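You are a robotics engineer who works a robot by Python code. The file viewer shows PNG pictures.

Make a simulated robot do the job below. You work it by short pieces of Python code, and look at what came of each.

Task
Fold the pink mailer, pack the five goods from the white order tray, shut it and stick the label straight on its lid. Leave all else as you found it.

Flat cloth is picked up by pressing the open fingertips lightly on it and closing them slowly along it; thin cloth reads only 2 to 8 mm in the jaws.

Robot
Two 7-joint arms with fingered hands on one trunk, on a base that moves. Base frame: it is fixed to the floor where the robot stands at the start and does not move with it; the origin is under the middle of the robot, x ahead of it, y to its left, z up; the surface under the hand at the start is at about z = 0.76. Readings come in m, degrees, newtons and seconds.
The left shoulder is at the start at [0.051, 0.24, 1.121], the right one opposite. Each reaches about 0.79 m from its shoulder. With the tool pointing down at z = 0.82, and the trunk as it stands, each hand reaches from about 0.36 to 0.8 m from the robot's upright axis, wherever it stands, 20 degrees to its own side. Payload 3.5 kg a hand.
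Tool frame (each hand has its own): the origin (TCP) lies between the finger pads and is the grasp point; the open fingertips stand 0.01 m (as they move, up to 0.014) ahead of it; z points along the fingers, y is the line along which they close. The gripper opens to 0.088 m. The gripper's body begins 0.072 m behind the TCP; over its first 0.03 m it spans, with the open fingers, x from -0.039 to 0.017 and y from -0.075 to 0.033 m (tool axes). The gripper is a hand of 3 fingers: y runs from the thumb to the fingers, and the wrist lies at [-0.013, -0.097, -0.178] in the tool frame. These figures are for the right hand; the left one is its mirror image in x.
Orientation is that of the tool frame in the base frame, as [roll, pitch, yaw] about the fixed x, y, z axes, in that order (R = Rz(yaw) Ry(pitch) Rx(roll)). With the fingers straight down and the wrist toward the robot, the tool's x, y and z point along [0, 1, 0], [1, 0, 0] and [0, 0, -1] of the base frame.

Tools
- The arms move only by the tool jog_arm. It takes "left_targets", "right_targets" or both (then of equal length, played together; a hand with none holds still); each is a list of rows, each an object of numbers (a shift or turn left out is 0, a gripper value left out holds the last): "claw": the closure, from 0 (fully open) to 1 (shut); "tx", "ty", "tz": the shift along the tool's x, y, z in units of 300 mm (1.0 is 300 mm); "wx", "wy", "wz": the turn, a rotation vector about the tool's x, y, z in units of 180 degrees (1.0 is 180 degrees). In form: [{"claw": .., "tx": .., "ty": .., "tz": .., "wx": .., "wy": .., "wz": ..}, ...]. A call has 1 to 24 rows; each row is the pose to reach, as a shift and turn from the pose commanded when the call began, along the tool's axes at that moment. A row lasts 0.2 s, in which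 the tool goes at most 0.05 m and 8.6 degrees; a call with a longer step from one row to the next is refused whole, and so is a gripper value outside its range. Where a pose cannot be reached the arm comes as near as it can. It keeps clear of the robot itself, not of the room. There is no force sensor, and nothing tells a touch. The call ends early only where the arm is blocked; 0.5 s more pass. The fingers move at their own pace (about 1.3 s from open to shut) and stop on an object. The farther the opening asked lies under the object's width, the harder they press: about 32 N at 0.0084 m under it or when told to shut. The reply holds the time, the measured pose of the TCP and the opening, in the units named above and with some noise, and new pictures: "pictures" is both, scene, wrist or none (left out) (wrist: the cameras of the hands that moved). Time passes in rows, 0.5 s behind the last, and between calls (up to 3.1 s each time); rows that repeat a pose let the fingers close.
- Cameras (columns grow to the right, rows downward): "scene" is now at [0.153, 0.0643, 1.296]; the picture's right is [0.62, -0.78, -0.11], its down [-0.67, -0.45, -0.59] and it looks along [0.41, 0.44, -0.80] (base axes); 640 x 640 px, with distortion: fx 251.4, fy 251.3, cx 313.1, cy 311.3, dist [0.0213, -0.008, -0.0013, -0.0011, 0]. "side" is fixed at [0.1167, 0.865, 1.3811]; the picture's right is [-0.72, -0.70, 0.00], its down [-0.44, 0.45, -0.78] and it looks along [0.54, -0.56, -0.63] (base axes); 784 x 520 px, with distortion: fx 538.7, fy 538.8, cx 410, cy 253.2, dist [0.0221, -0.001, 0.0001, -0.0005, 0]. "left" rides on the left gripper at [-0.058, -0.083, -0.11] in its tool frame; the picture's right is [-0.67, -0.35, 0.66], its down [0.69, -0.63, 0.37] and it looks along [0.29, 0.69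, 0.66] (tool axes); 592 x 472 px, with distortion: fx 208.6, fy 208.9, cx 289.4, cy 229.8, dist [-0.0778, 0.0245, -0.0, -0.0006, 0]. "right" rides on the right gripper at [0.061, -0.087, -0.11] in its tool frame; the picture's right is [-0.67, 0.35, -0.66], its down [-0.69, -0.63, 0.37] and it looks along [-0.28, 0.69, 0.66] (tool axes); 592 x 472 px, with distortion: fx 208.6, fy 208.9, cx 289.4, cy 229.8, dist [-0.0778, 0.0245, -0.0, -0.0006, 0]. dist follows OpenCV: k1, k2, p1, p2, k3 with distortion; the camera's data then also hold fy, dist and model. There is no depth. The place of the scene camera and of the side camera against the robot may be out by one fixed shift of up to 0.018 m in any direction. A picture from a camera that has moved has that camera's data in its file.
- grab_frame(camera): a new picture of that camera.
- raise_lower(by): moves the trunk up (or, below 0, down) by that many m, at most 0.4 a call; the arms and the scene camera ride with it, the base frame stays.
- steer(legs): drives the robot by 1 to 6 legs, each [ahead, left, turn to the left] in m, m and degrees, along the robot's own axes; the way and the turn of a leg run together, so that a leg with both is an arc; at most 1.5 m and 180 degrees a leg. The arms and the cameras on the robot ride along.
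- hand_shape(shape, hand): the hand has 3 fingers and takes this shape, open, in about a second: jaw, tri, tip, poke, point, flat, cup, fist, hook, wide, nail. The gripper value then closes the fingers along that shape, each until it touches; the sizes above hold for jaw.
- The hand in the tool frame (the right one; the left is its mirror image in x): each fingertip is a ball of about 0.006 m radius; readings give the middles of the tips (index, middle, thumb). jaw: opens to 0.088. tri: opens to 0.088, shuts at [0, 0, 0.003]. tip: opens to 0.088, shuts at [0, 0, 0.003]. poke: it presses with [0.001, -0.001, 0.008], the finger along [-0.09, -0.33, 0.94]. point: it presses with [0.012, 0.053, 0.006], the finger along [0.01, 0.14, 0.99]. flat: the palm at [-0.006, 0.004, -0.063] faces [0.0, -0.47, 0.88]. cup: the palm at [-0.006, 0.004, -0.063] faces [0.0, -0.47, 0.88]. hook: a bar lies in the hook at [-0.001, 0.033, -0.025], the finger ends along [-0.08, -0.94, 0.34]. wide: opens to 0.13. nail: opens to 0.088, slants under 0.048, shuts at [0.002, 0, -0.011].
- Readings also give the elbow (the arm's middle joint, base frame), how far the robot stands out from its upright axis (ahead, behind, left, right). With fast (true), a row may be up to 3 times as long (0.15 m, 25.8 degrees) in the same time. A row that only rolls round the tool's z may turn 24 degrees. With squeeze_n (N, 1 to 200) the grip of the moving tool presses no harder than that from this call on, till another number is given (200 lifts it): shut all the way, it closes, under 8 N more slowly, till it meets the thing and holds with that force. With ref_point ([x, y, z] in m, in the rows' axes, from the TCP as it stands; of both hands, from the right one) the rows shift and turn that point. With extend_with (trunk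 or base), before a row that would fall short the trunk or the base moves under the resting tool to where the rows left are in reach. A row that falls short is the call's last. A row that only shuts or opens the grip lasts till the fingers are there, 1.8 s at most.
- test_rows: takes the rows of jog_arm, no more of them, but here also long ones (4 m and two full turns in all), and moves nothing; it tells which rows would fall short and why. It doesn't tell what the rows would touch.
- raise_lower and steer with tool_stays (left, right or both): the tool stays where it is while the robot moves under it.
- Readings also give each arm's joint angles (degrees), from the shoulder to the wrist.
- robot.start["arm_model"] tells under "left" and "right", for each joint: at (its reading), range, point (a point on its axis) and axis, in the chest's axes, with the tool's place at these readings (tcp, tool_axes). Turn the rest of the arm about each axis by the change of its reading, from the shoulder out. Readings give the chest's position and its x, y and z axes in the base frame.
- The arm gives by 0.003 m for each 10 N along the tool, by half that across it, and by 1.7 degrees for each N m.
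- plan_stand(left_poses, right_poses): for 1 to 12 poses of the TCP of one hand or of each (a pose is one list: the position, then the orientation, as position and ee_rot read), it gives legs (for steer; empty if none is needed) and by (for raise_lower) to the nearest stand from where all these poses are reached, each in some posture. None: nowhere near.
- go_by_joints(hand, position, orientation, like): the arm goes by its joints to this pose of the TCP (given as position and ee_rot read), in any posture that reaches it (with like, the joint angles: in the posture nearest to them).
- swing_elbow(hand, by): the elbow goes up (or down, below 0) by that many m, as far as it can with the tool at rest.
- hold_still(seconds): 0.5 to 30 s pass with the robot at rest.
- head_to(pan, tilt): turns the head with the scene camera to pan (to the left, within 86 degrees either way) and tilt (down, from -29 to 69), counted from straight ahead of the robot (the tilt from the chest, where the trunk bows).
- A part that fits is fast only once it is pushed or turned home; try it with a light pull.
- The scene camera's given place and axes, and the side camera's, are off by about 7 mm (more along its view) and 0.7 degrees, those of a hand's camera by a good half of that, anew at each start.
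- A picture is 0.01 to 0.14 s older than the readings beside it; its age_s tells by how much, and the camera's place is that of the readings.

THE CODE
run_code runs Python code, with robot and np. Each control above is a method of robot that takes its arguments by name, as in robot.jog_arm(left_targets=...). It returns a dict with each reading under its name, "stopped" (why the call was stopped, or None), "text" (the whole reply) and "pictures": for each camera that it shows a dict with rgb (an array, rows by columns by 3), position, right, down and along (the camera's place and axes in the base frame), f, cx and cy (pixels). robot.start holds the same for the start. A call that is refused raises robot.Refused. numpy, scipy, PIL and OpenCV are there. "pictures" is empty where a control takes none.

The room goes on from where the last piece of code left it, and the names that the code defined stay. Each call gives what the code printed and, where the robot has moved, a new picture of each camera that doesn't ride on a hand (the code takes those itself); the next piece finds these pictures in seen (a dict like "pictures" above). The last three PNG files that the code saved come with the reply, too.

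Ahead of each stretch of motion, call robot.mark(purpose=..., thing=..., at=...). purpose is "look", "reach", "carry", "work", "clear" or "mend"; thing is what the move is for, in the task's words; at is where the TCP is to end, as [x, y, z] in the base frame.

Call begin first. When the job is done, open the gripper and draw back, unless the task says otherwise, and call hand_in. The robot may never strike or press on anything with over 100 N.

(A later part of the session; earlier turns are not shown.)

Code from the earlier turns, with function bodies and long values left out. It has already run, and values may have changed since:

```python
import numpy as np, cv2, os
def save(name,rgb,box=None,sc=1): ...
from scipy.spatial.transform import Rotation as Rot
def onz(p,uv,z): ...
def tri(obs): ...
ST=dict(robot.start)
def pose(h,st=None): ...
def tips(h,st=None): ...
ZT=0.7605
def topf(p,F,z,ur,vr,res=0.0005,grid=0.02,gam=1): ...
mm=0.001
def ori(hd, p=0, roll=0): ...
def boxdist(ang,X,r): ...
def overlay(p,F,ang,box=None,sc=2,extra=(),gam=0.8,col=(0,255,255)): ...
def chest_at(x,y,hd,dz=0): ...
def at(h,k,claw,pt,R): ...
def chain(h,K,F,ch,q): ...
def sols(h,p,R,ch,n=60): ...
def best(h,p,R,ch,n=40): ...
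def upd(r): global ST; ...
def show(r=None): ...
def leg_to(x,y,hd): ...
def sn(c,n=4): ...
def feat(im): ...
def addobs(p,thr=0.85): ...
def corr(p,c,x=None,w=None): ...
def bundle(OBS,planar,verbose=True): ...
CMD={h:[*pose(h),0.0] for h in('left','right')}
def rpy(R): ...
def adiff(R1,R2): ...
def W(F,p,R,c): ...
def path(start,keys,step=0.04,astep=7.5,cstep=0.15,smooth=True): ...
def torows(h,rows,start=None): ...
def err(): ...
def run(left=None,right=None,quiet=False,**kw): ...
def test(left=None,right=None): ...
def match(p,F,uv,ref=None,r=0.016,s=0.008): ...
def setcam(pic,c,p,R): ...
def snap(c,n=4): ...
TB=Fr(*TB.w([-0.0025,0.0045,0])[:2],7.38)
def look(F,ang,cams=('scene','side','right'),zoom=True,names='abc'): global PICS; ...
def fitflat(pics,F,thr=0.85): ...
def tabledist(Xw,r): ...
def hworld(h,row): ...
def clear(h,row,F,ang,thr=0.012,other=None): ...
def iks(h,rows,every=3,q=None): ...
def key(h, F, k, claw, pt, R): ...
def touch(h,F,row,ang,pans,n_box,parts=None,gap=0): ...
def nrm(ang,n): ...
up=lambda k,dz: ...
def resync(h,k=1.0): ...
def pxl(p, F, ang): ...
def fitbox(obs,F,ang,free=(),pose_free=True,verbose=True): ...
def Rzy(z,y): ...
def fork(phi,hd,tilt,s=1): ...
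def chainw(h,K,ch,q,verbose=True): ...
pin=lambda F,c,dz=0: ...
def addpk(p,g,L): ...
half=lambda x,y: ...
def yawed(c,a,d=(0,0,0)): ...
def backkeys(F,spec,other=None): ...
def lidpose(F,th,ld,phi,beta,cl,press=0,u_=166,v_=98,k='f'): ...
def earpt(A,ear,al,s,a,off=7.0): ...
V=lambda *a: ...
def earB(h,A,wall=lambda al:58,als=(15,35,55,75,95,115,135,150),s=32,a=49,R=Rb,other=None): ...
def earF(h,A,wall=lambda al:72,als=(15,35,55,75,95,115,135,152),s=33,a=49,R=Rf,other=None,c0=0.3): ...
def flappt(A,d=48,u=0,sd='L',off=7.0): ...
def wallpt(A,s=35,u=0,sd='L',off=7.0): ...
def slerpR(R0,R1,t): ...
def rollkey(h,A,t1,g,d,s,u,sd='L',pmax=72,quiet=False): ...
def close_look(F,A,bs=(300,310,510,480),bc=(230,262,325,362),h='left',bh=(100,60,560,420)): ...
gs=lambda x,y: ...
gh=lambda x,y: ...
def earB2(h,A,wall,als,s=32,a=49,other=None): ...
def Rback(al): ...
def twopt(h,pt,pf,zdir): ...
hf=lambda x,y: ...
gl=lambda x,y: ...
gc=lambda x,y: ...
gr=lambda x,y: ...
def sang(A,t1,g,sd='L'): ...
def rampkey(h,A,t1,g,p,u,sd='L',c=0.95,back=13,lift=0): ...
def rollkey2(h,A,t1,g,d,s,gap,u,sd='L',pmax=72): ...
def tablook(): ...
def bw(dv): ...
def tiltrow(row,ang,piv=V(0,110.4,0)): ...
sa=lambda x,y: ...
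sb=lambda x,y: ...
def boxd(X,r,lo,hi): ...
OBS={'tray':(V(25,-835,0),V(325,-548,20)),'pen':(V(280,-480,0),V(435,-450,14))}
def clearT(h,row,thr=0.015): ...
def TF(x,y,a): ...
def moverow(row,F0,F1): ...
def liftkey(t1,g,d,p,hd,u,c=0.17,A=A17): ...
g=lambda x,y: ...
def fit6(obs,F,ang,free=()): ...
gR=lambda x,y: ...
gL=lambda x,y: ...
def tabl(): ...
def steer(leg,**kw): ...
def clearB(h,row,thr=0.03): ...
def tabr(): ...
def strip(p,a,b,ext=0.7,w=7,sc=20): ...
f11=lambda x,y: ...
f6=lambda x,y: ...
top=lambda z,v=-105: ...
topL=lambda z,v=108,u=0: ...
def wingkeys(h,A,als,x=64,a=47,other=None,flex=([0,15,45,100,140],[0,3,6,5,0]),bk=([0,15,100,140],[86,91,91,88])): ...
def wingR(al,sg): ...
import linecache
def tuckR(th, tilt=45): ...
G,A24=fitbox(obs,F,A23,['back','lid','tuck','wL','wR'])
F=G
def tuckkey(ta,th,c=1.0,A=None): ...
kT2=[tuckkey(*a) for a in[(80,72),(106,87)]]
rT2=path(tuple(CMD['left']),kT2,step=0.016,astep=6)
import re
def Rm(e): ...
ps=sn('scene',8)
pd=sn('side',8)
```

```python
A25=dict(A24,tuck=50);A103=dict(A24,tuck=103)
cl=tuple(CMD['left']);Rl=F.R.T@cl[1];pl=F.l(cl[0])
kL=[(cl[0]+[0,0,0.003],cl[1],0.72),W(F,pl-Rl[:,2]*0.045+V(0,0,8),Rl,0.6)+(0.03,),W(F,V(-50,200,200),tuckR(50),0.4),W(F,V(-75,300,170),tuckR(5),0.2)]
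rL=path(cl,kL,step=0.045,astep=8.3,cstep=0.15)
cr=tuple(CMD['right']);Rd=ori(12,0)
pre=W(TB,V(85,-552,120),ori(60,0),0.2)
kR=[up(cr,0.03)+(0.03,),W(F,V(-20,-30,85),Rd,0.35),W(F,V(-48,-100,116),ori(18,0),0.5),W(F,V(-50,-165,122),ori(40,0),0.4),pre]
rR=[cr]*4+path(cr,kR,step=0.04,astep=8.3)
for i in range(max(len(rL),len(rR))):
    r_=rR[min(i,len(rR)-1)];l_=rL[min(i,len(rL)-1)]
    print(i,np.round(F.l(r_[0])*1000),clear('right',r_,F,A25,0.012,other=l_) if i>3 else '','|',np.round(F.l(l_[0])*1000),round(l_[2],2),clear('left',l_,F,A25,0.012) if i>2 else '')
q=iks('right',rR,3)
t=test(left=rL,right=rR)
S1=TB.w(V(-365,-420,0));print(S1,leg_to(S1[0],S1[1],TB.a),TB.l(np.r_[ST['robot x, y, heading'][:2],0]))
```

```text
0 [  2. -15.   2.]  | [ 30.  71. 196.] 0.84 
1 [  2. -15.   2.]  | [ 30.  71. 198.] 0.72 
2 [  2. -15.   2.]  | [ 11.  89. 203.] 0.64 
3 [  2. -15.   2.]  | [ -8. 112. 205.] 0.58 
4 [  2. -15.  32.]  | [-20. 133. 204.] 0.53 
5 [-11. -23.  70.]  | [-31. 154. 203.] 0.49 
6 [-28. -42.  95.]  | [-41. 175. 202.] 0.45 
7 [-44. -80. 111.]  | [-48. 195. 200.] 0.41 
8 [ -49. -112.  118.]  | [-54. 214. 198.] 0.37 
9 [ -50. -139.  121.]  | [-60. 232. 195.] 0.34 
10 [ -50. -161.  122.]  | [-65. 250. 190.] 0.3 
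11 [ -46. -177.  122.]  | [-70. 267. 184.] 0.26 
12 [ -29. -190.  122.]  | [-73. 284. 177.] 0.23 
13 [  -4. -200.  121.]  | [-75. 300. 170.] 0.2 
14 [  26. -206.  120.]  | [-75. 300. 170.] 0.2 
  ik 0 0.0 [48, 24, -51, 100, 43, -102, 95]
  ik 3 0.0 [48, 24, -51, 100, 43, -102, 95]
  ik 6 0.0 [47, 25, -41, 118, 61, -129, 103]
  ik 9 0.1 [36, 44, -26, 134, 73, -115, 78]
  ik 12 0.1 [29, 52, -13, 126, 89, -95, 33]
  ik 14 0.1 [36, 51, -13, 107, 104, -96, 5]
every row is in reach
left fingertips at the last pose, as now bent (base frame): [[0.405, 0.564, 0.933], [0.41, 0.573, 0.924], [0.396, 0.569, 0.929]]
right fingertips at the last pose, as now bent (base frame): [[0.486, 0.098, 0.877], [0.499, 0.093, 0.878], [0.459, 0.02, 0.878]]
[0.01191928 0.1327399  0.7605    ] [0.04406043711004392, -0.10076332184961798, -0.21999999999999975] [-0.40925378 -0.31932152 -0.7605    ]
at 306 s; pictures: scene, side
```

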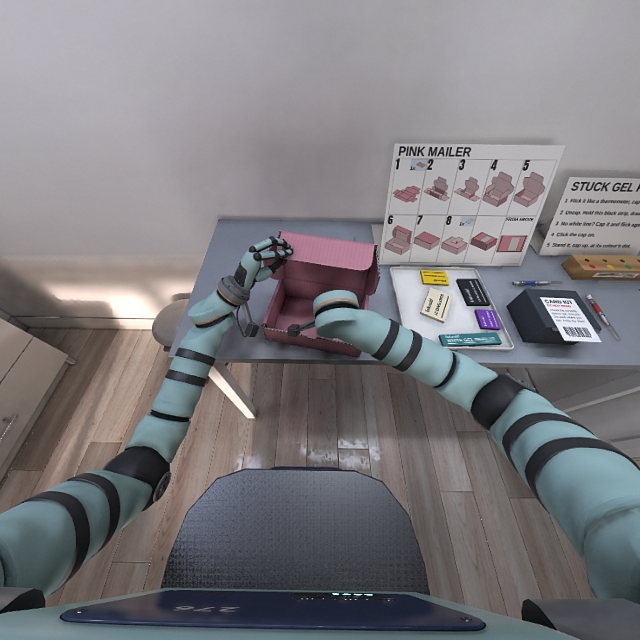

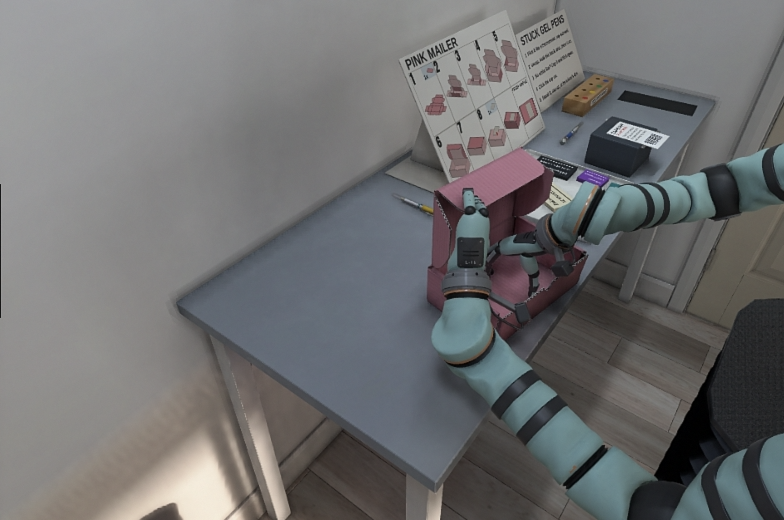

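```python
robot.mark(purpose='clear',thing='let go of the folded mailer and head for the order tray',at=rR[-1][0].tolist())
ok=run(left=rL,right=rR)
if ok:
    tgt=TB.w(V(129,-652,120))
    robot.mark(purpose='reach',thing='goods in the white order tray',at=tgt.tolist())
    mv,dh=steer(leg_to(S1[0],S1[1],TB.a))
    print(TB.l(pose('right')[0])*1000,F.l(pose('left')[0])*1000)
PICS={c:sn(c,6) for c in('scene','side','right','left')}
save('a.png',overlay(PICS['scene'],F,A25,(180,170,520,400),3.5,[(t,0.006) for h in('left','right') for t in tips(h)]))
save('b.png',overlay(PICS['right'],F,None,None,2,[(t,0.006) for t in tips('right')]))
save('c.png',overlay(PICS['left'],F,A25,None,2,[(t,0.006) for t in tips('left')]))
```

```text
t 309.7 rows 15
left meas-cmd mm [ 1.6 -1.9  1. ] deg [ 0.3 -0.1  0. ] w 0.0726 q [48, 95, -56, 108, -34, 27, 155]
right meas-cmd mm [ 1.  -1.7 -2.6] deg [0.2 0.1 0. ] w 0.0719 q [35, 50, -10, 108, 105, -98, 5]
None [0.0119, 0.1332, 7.2]
left meas-cmd mm [ 0.1 -1.3  1.8] deg [ 0.1 -0.1  0.2] w 0.0726 q [48, 95, -56, 108, -34, 27, 155]
right meas-cmd mm [-0.2 -0.7 -2. ] deg [ 0.1  0.1 -0.1] w 0.0719 q [35, 50, -10, 108, 105, -98, 5]
[ 127.38833352 -656.44560505  118.        ] [-10.00838948 205.42983592 171.8       ]
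at 312 s; pictures: scene, side, a.png, b.png, c.png
```

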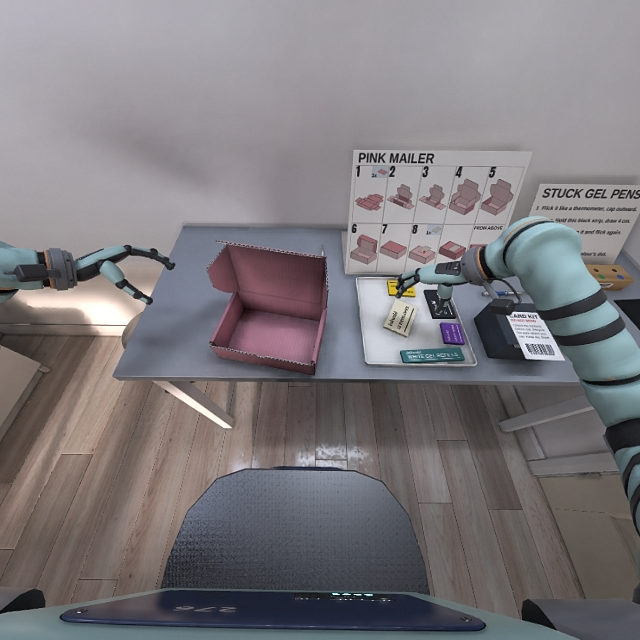

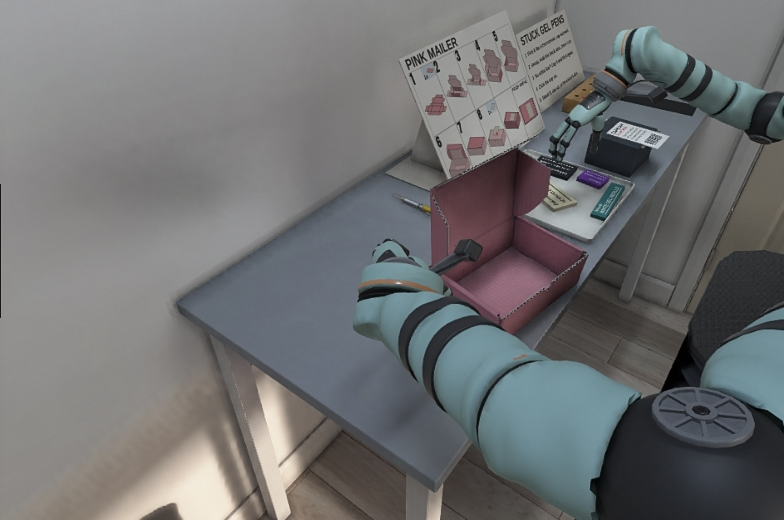

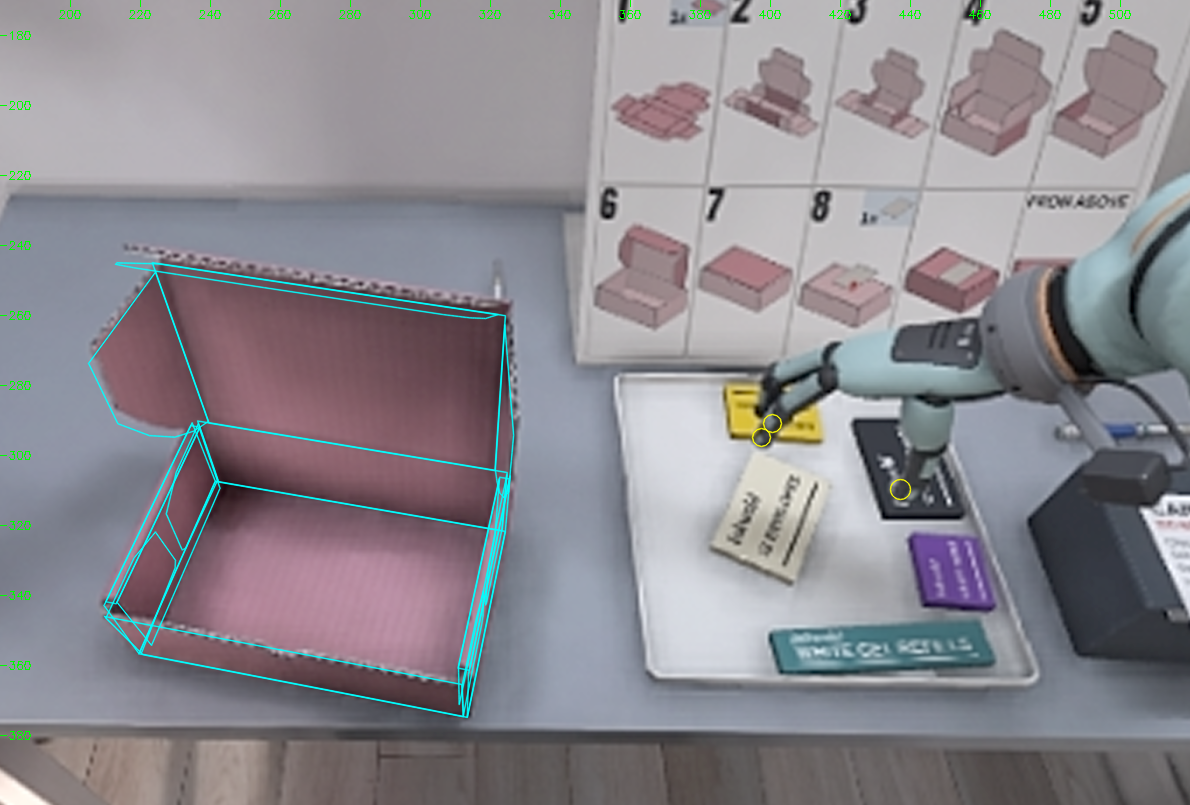

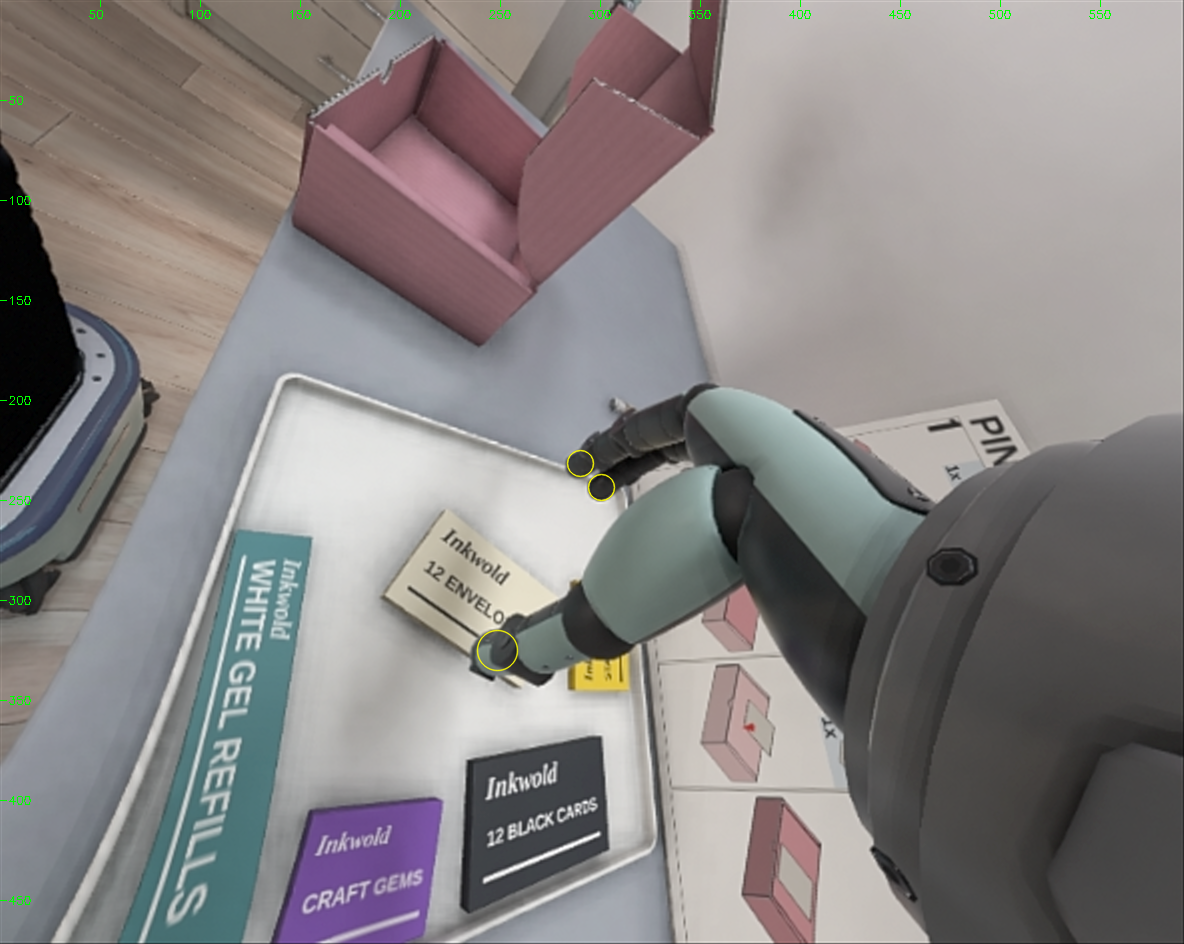

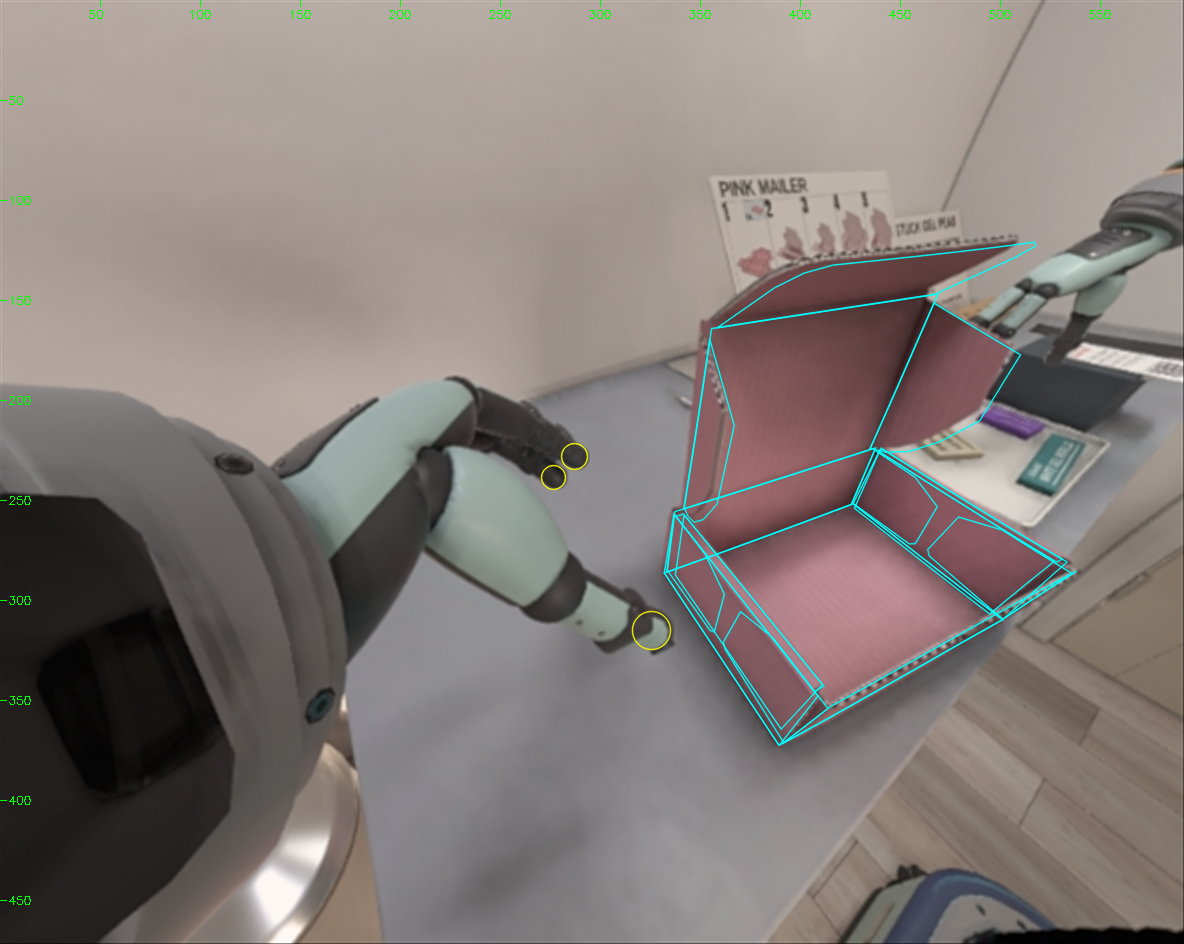

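```python
P1={c:sn(c,10) for c in('scene','side','right','left')}
save('a.png',overlay(P1['scene'],F,None,(350,268,485,375),9,[]))
save('b.png',overlay(P1['side'],F,None,(515,140,645,245),9,[]))
save('c.png',overlay(P1['right'],F,None,(20,180,340,472),3.8,[]))
```

```text
at 312 s; pictures: a.png, b.png, c.png
```

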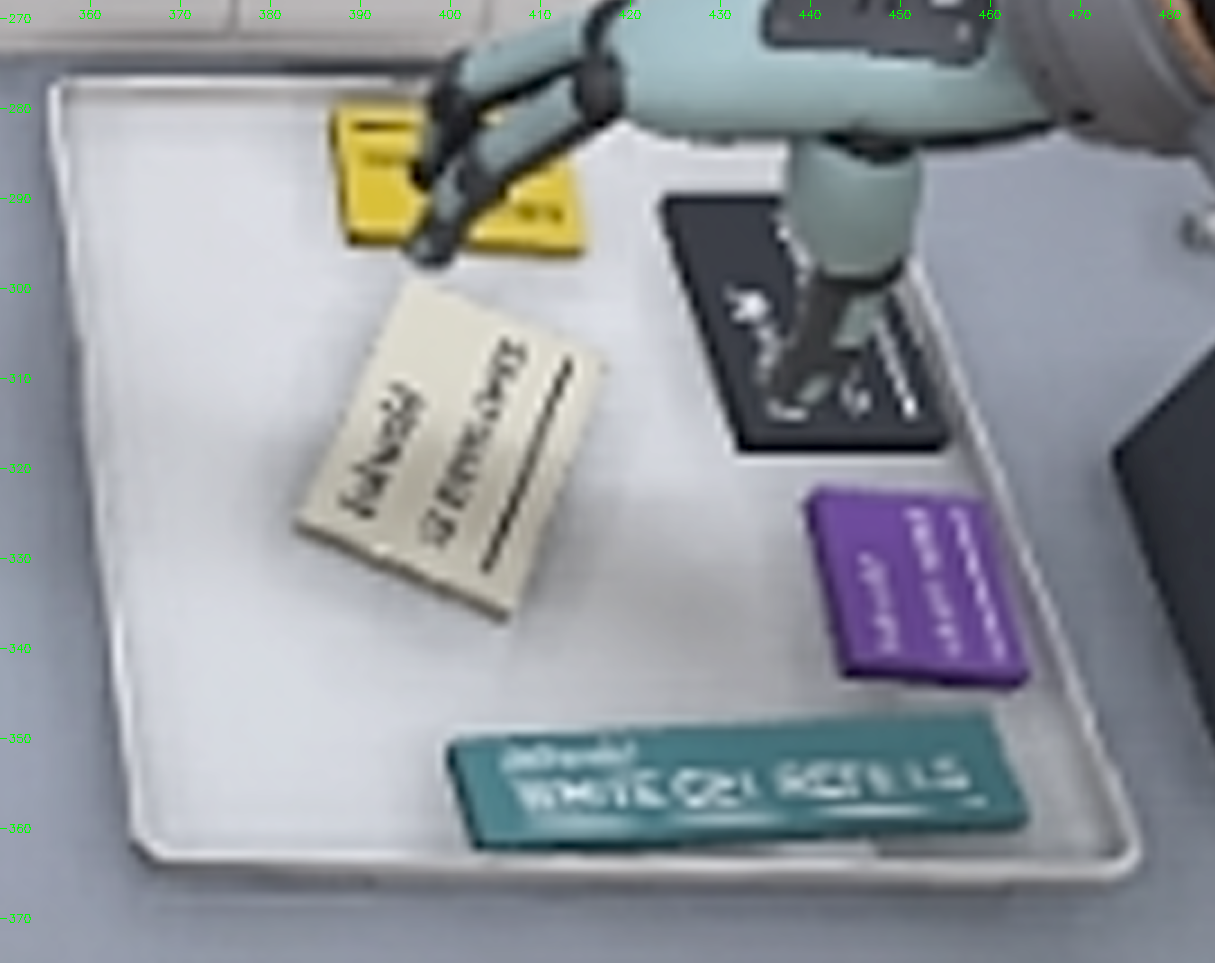

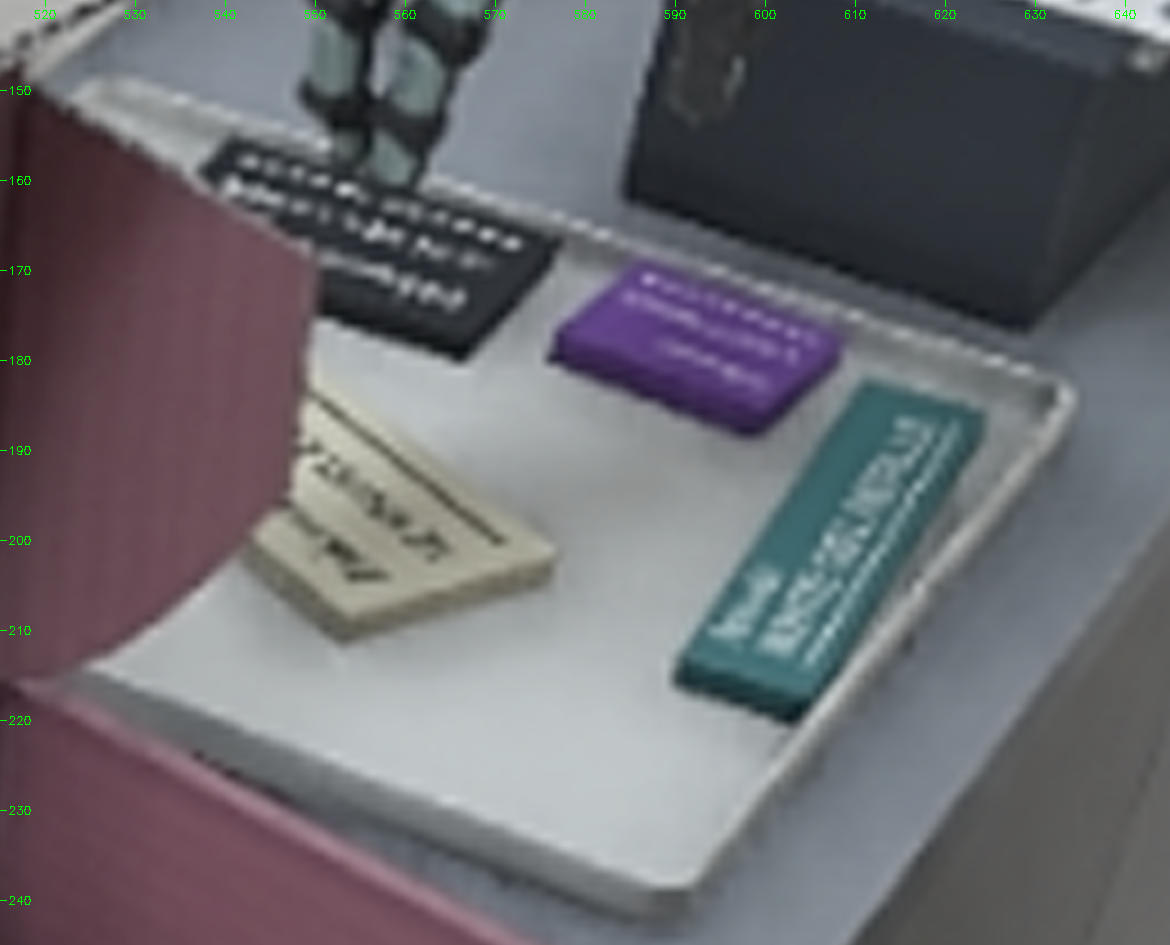

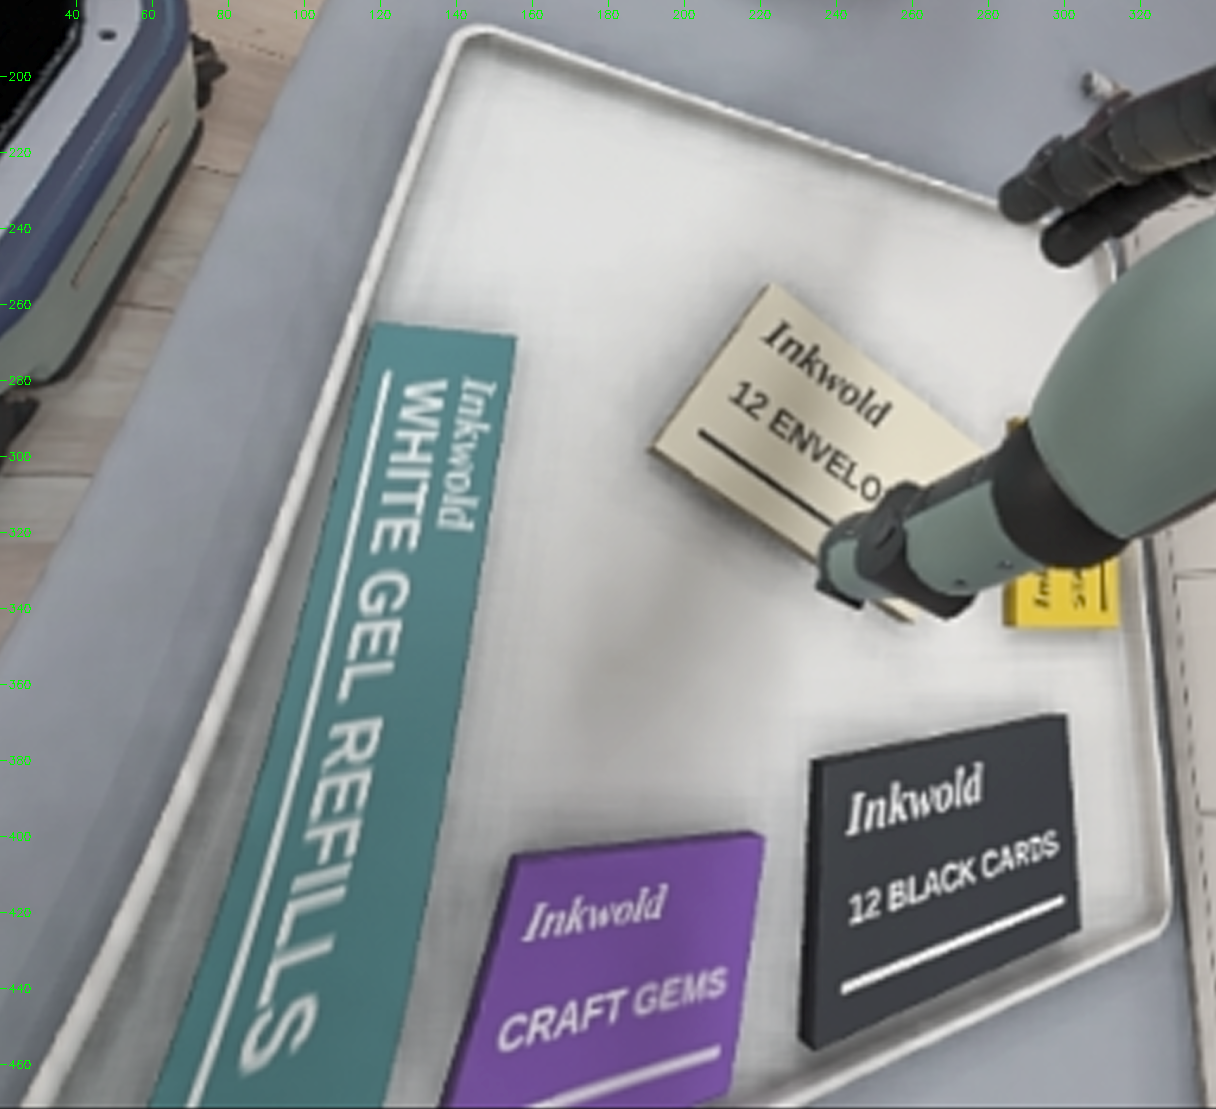

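```python
fs=lambda x,y:(P1['scene'],np.array([350+x/9,268+y/9]));fd=lambda x,y:(P1['side'],np.array([515+x/9,140+y/9]));fr=lambda x,y:(P1['right'],np.array([20+x/3.8,180+y/3.8]))
C={'cream nl':[fs(297,518),fd(345,617),fr(770,283)],'cream nr':[fs(510,610),fd(557,550),fr(650,447)],
'teal fl':[fs(455,740),fd(677,660),fr(517,336)],'teal nl':[fs(480,843),fd(797,697),fr(374,322)],'teal nr':[fs(1030,818),fd(985,412)],'teal fr':[fs(988,708),fd(865,378)],
'purp fl':[fs(818,487),fd(555,335),fr(765,836)],'purp nl':[fs(853,668),fd(757,410),fr(517,855)],'purp nr':[fs(1030,677),fd(842,338)],'purp fr':[fs(985,497),fd(638,262)],
'black nl':[fs(745,440),fd(465,340),fr(822,762)],'black nr':[fs(953,438),fd(565,238),fr(815,1050)],'black fr':[fd(232,135),fr(1081,928)],'black fl':[fs(670,195),fr(1066,715)],
'yel nr':[fs(585,243),fr(1017,627)],'rim fl':[fs(143,848),fd(685,887),fr(465,33)],'rim fr':[fs(1133,862),fd(1070,390)]}
for k,o in C.items():
    X,res=tri(o);print(k,(TB.l(X)*1000).round(1),res,[(TB.l(onz(p_,uv_,ZT+0.013))*1000).round(0)[:2].tolist() for p_,uv_ in o])
save('a.png',topf(P1['right'],TB,0.013,(0.0,0.33),(-0.86,-0.53),0.0003,0.02))
save('b.png',topf(P1['scene'],TB,0.013,(0.0,0.33),(-0.86,-0.53),0.0003,0.02))
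save('c.png',topf(P1['side'],TB,0.013,(0.0,0.33),(-0.86,-0.53),0.0003,0.02))
```

```text
cream nl [ 130.8 -609.9   10.7] [[0.2, 0.0], [0.0, 0.2], [0.4, -0.3]] [[130.0, -609.0], [130.0, -607.0], [129.0, -611.0]]
cream nr [ 102.7 -661.9   11.9] [[0.3, -0.1], [0.2, 0.4], [0.8, -0.4]] [[102.0, -661.0], [103.0, -661.0], [102.0, -663.0]]
teal fl [  65.4 -639.4   11. ] [[-0.3, -0.2], [0.0, -0.1], [-0.6, 0.4]] [[64.0, -639.0], [65.0, -636.0], [66.0, -639.0]]
teal nl [  37.4 -640.9   11.2] [[0.0, -0.3], [0.7, 0.3], [1.3, -0.0]] [[36.0, -640.0], [38.0, -639.0], [37.0, -642.0]]
teal nr [  45.8 -779.7   11.7] [[0.0, -0.3], [0.2, 0.2]] [[45.0, -779.0], [46.0, -778.0]]
teal fr [  75.2 -778.8   11.4] [[-0.0, 0.2], [-0.1, -0.1]] [[75.0, -778.0], [74.0, -776.0]]
purp fl [ 142.3 -752.7   11.5] [[-0.4, -0.0], [-0.0, -0.2], [-0.5, 0.9]] [[141.0, -753.0], [141.0, -749.0], [142.0, -752.0]]
purp nl [  87.9 -746.6   12.3] [[-0.4, -0.6], [0.7, 0.4], [0.0, 0.9]] [[86.0, -747.0], [89.0, -746.0], [88.0, -746.0]]
purp nr [  85.6 -793.2   10.9] [[0.0, -0.2], [0.2, 0.2]] [[84.0, -792.0], [85.0, -790.0]]
purp fr [ 140.2 -799.1   10.4] [[-0.0, 0.1], [-0.0, -0.0]] [[139.0, -797.0], [139.0, -794.0]]
black nl [ 158.6 -738.7    9.9] [[0.0, -0.0], [0.2, 0.2], [0.4, -0.0]] [[156.0, -737.0], [158.0, -734.0], [156.0, -738.0]]
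black nr [ 158.3 -795.    12.9] [[0.0, -0.1], [-0.1, -0.1], [-0.7, 0.0]] [[158.0, -795.0], [158.0, -795.0], [159.0, -795.0]]
black fr [ 247.7 -793.6   11.8] [[0.1, 0.1], [0.3, 0.0]] [[247.0, -792.0], [246.0, -793.0]]
black fl [ 242.9 -736.3   14.3] [[0.0, -0.0], [-0.1, -0.0]] [[244.0, -737.0], [244.0, -737.0]]
yel nr [ 228.2 -709.6    9. ] [[-0.0, 0.1], [0.2, 0.0]] [[225.0, -708.0], [224.0, -709.0]]
rim fl [  33.6 -558.6   11.5] [[1.0, 0.3], [-1.2, 0.2], [-0.6, -1.5]] [[34.0, -556.0], [32.0, -559.0], [35.0, -561.0]]
rim fr [  33.4 -800.2   12.8] [[-0.0, -0.0], [0.0, 0.0]] [[33.0, -800.0], [33.0, -800.0]]
at 312 s; pictures: a.png, b.png, c.png
```

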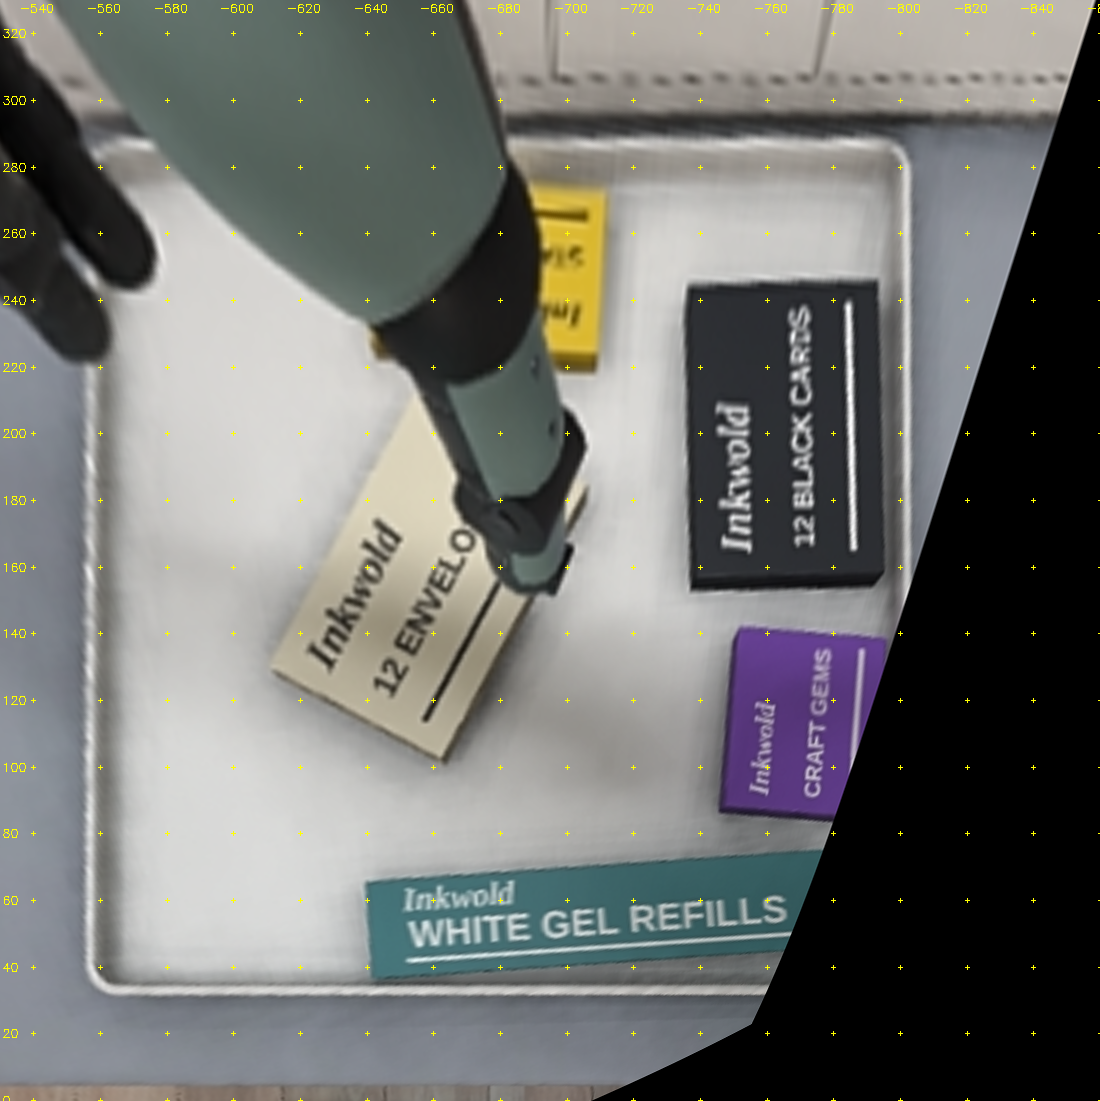

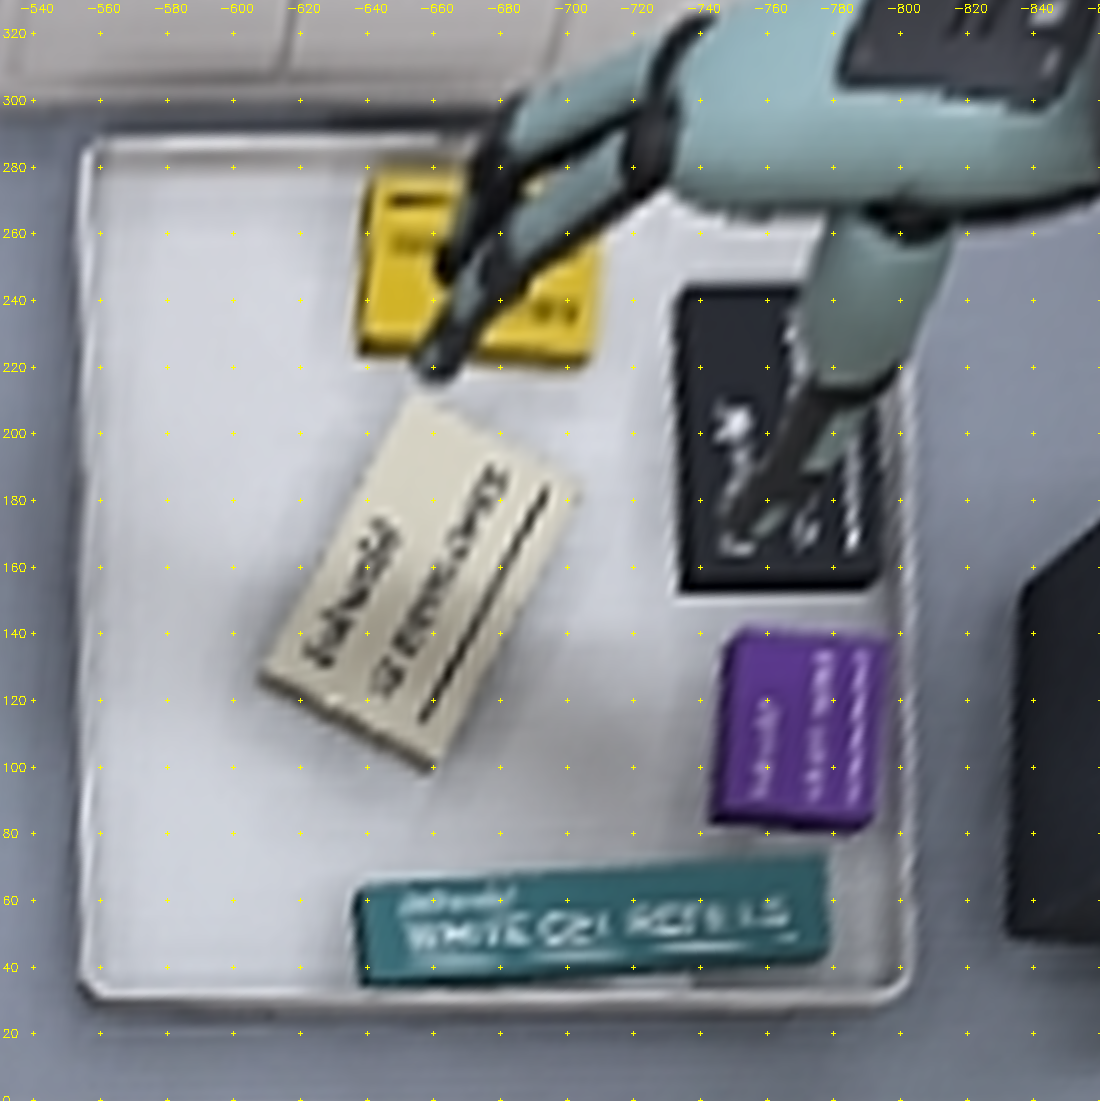

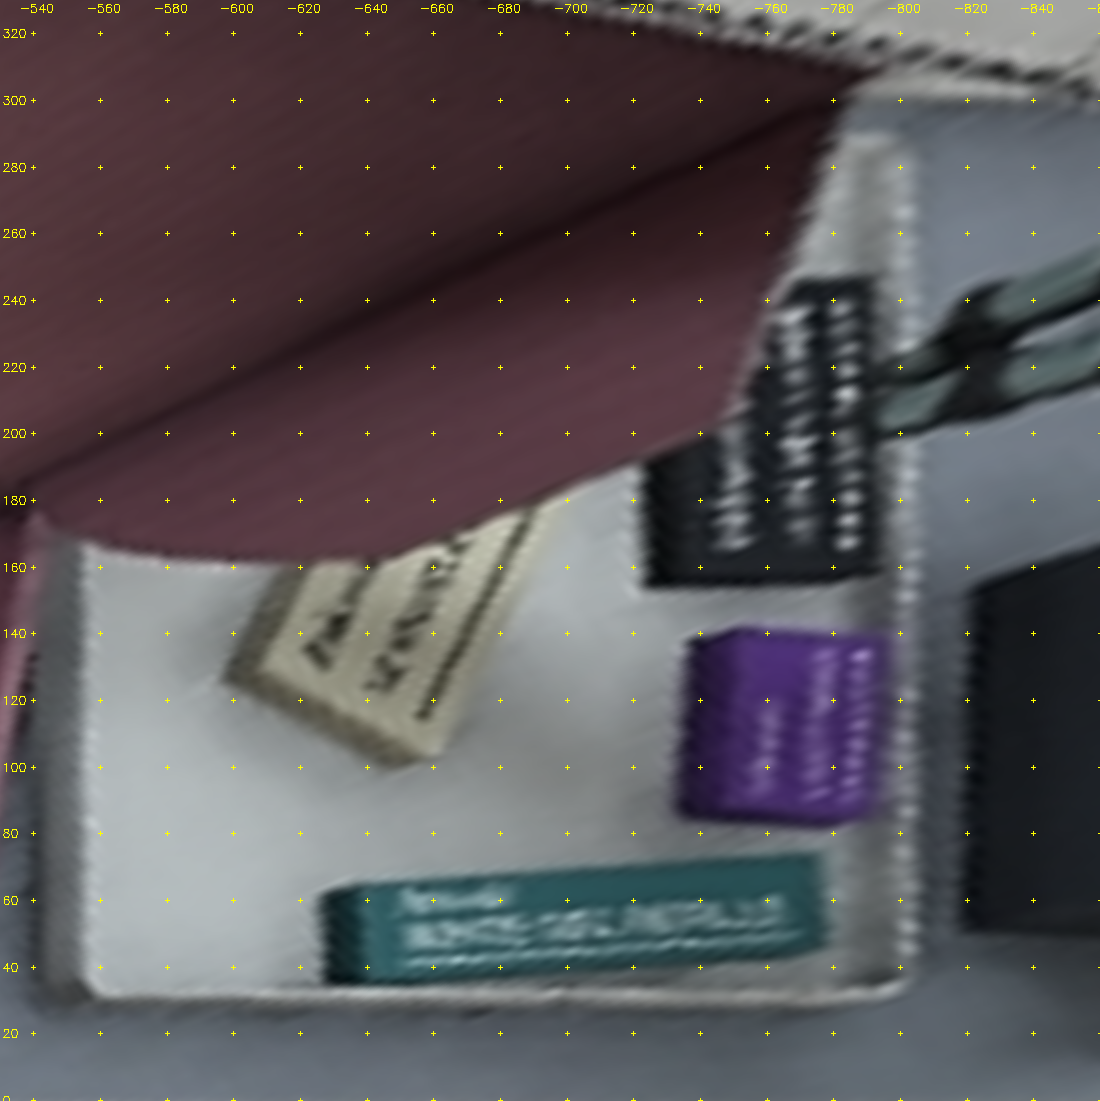

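```python
A25=dict(A24,back=86,lid=1,tuck=45,wL=68,wR=75)
GD={'cream':(157.4,-658,61.6,59,92),'black':(202,-766,0.5,88,57),'purple':(113,-772,-5.8,55,45),'teal':(56,-710,3.8,29,139),'yellow':(251,-676,-2.5,49,69)} # X,Y,heading,size along y,size along x
cj=lambda w:float(np.clip((87.5-w)/86.5,0,1)) # claw for an opening in mm (jaw)
def gclear(row,name,dx=0,thr=0.008,A=None):
    _,_,_,a,b=GD[name];g=np.array([[x+dx,y,5] for x in np.linspace(-b/2+4,b/2-4,int(b/6)) for y in np.linspace(-a/2+4,a/2-4,int(a/6))])*mm
    D=boxdist(A or A25,F.l(row[0]+g@row[1].T),np.full(len(g),0.0045))
    return ', '.join('good/%s %.0f'%(k,d.min()*1000) for k,d in D.items() if d.min()<thr)
def show(rows,name=None,dx=0,w=None):
    for i,r_ in enumerate(rows):
        rr=(r_[0],r_[1],cj(w) if w else r_[2])
        print(i,np.round(F.l(r_[0])*1000),round(r_[2],2),clear('right',rr,F,A25,0.01,other=tuple(CMD['left'])),clearB('right',rr,0.012),gclear(r_,name,dx) if name else '')
X,Y,hd,a,b=GD['cream'];Rg=ori(hd,-0.7);c0=tuple(CMD['right'])
g=W(TB,V(X,Y,10.5),Rg,cj(a+16))
rD=path(c0,[up(g,0.045),up(g,0.014)+(0.025,),g+(0.008,)],step=0.04)
gc=(g[0],g[1],1.0);Rp=ori(0,-0.7)
pl=W(F,V(-5,40,11.3),Rp,1.0)
kC=[up(gc,0.018)+(0.012,),W(TB,V(X-15,Y+15,68),ori(hd-10,-0.7),1.0),W(F,V(-42,-180,104),ori(34,-0.7),1.0),W(F,V(-48,-95,102),ori(12,-0.7),1.0),W(F,V(-20,5,97),Rp,1.0),up(pl,0.05),up(pl,0.012)+(0.025,),pl+(0.008,)]
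rC=path(gc,kC,step=0.042,astep=8.3)
show(rC,'cream',w=59)
q=iks('right',rD+rC,4);t=test(right=rD+rC)
```

```text
0 [ 117. -296.   19.] 1.0 idx/table 10, mid/table 9  
1 [ 116. -295.   37.] 1.0   
2 [  99. -284.   68.] 1.0   
3 [  72. -269.   81.] 1.0   
4 [  33. -248.   91.] 1.0   
5 [  -6. -224.   99.] 1.0   
6 [ -34. -198.  103.] 1.0   
7 [ -43. -171.  104.] 1.0   
8 [ -45. -144.  103.] 1.0   
9 [ -47. -114.  103.] 1.0   
10 [-47. -81. 102.] 1.0   
11 [-38. -42. 100.] 1.0   
12 [-24.  -5.  98.] 1.0   
13 [-11.  28.  83.] 1.0   
14 [-5. 40. 53.] 1.0   
15 [-5. 40. 29.] 1.0   
16 [-5. 40. 17.] 1.0 idx/floor 6, mid/floor 5, thb/floor 7, idx/table 8, mid/table 7, thb/table 9  good/floor 5
17 [-5. 40. 11.] 1.0 idx/floor 1, mid/floor -0, thb/floor 2, idx/table 3, mid/table 2, thb/table 4  good/floor -1
  ik 0 0.0 [36, 45, -12, 99, 100, -96, -3]
  ik 4 0.0 [33, 38, -12, 90, 93, -91, -15]
  ik 8 0.1 [31, 43, -14, 114, 85, -94, 22]
  ik 12 0.1 [37, 32, -37, 138, 69, -128, 90]
  ik 16 0.1 [47, 2, -47, 112, 65, -159, 132]
  ik 20 0.0 [63, -1, -61, 80, 52, -124, 129]
  ik 22 0.0 [63, -1, -63, 78, 50, -120, 128]
every row is in reach
right fingertips at the last pose, as now bent (base frame): [[0.5, 0.309, 0.768], [0.499, 0.294, 0.769], [0.416, 0.309, 0.77]]
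at 312 s; pictures: scene, side
```

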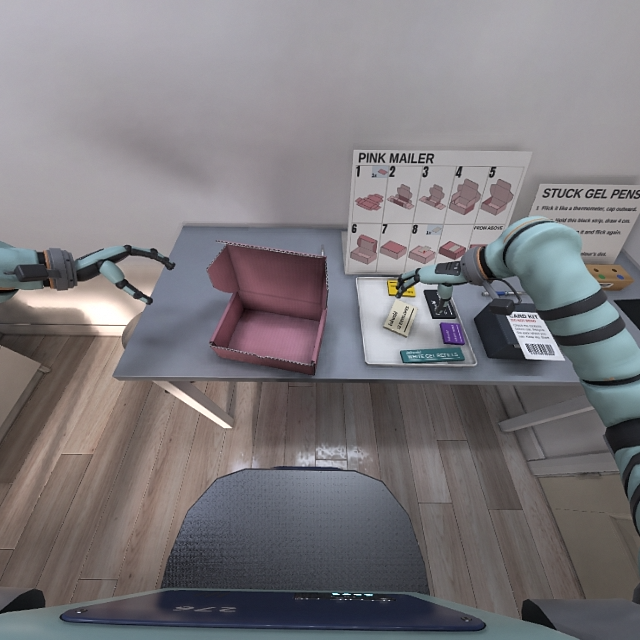

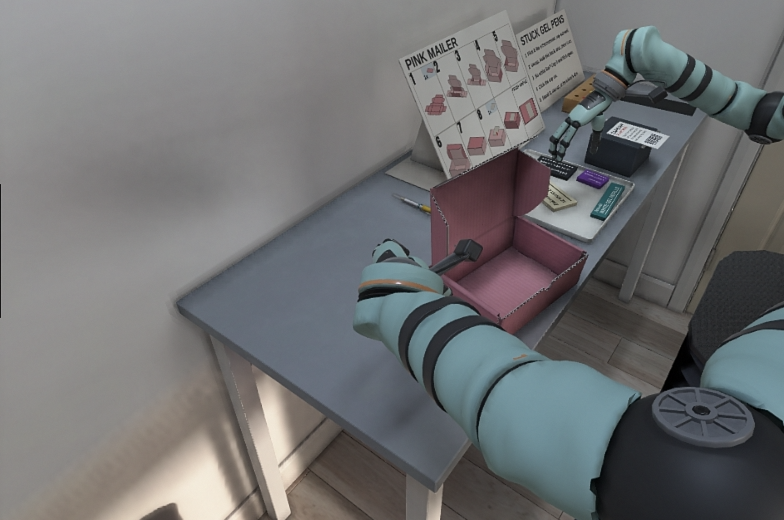

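```python
robot.mark(purpose='reach',thing='cream pack of envelopes in the order tray',at=g[0].tolist())
ok=run(right=rD+[gc],squeeze_n=12)
print(np.round(TB.l(tips('right'))*1000,1))
p_=sn('right');save('a.png',overlay(p_,F,None,(150,130,420,400),4,[(t,0.006) for t in tips('right')]))
```

```text
t 313.5 rows 6
left meas-cmd mm [ 1.2 -0.3  0. ] deg [ 0.1 -0.1  0.2] w 0.0726 q [48, 95, -56, 108, -34, 27, 155]
right meas-cmd mm [0.6 2.  1.8] deg [ 0.7 -0.5  0. ] w 0.065 q [32, 38, -12, 91, 93, -90, -16]
[[ 173.1 -619.8    9.3]
 [ 186.  -625.5    9.7]
 [ 141.  -688.5    8.8]]
at 313 s; pictures: scene, side, a.png
```

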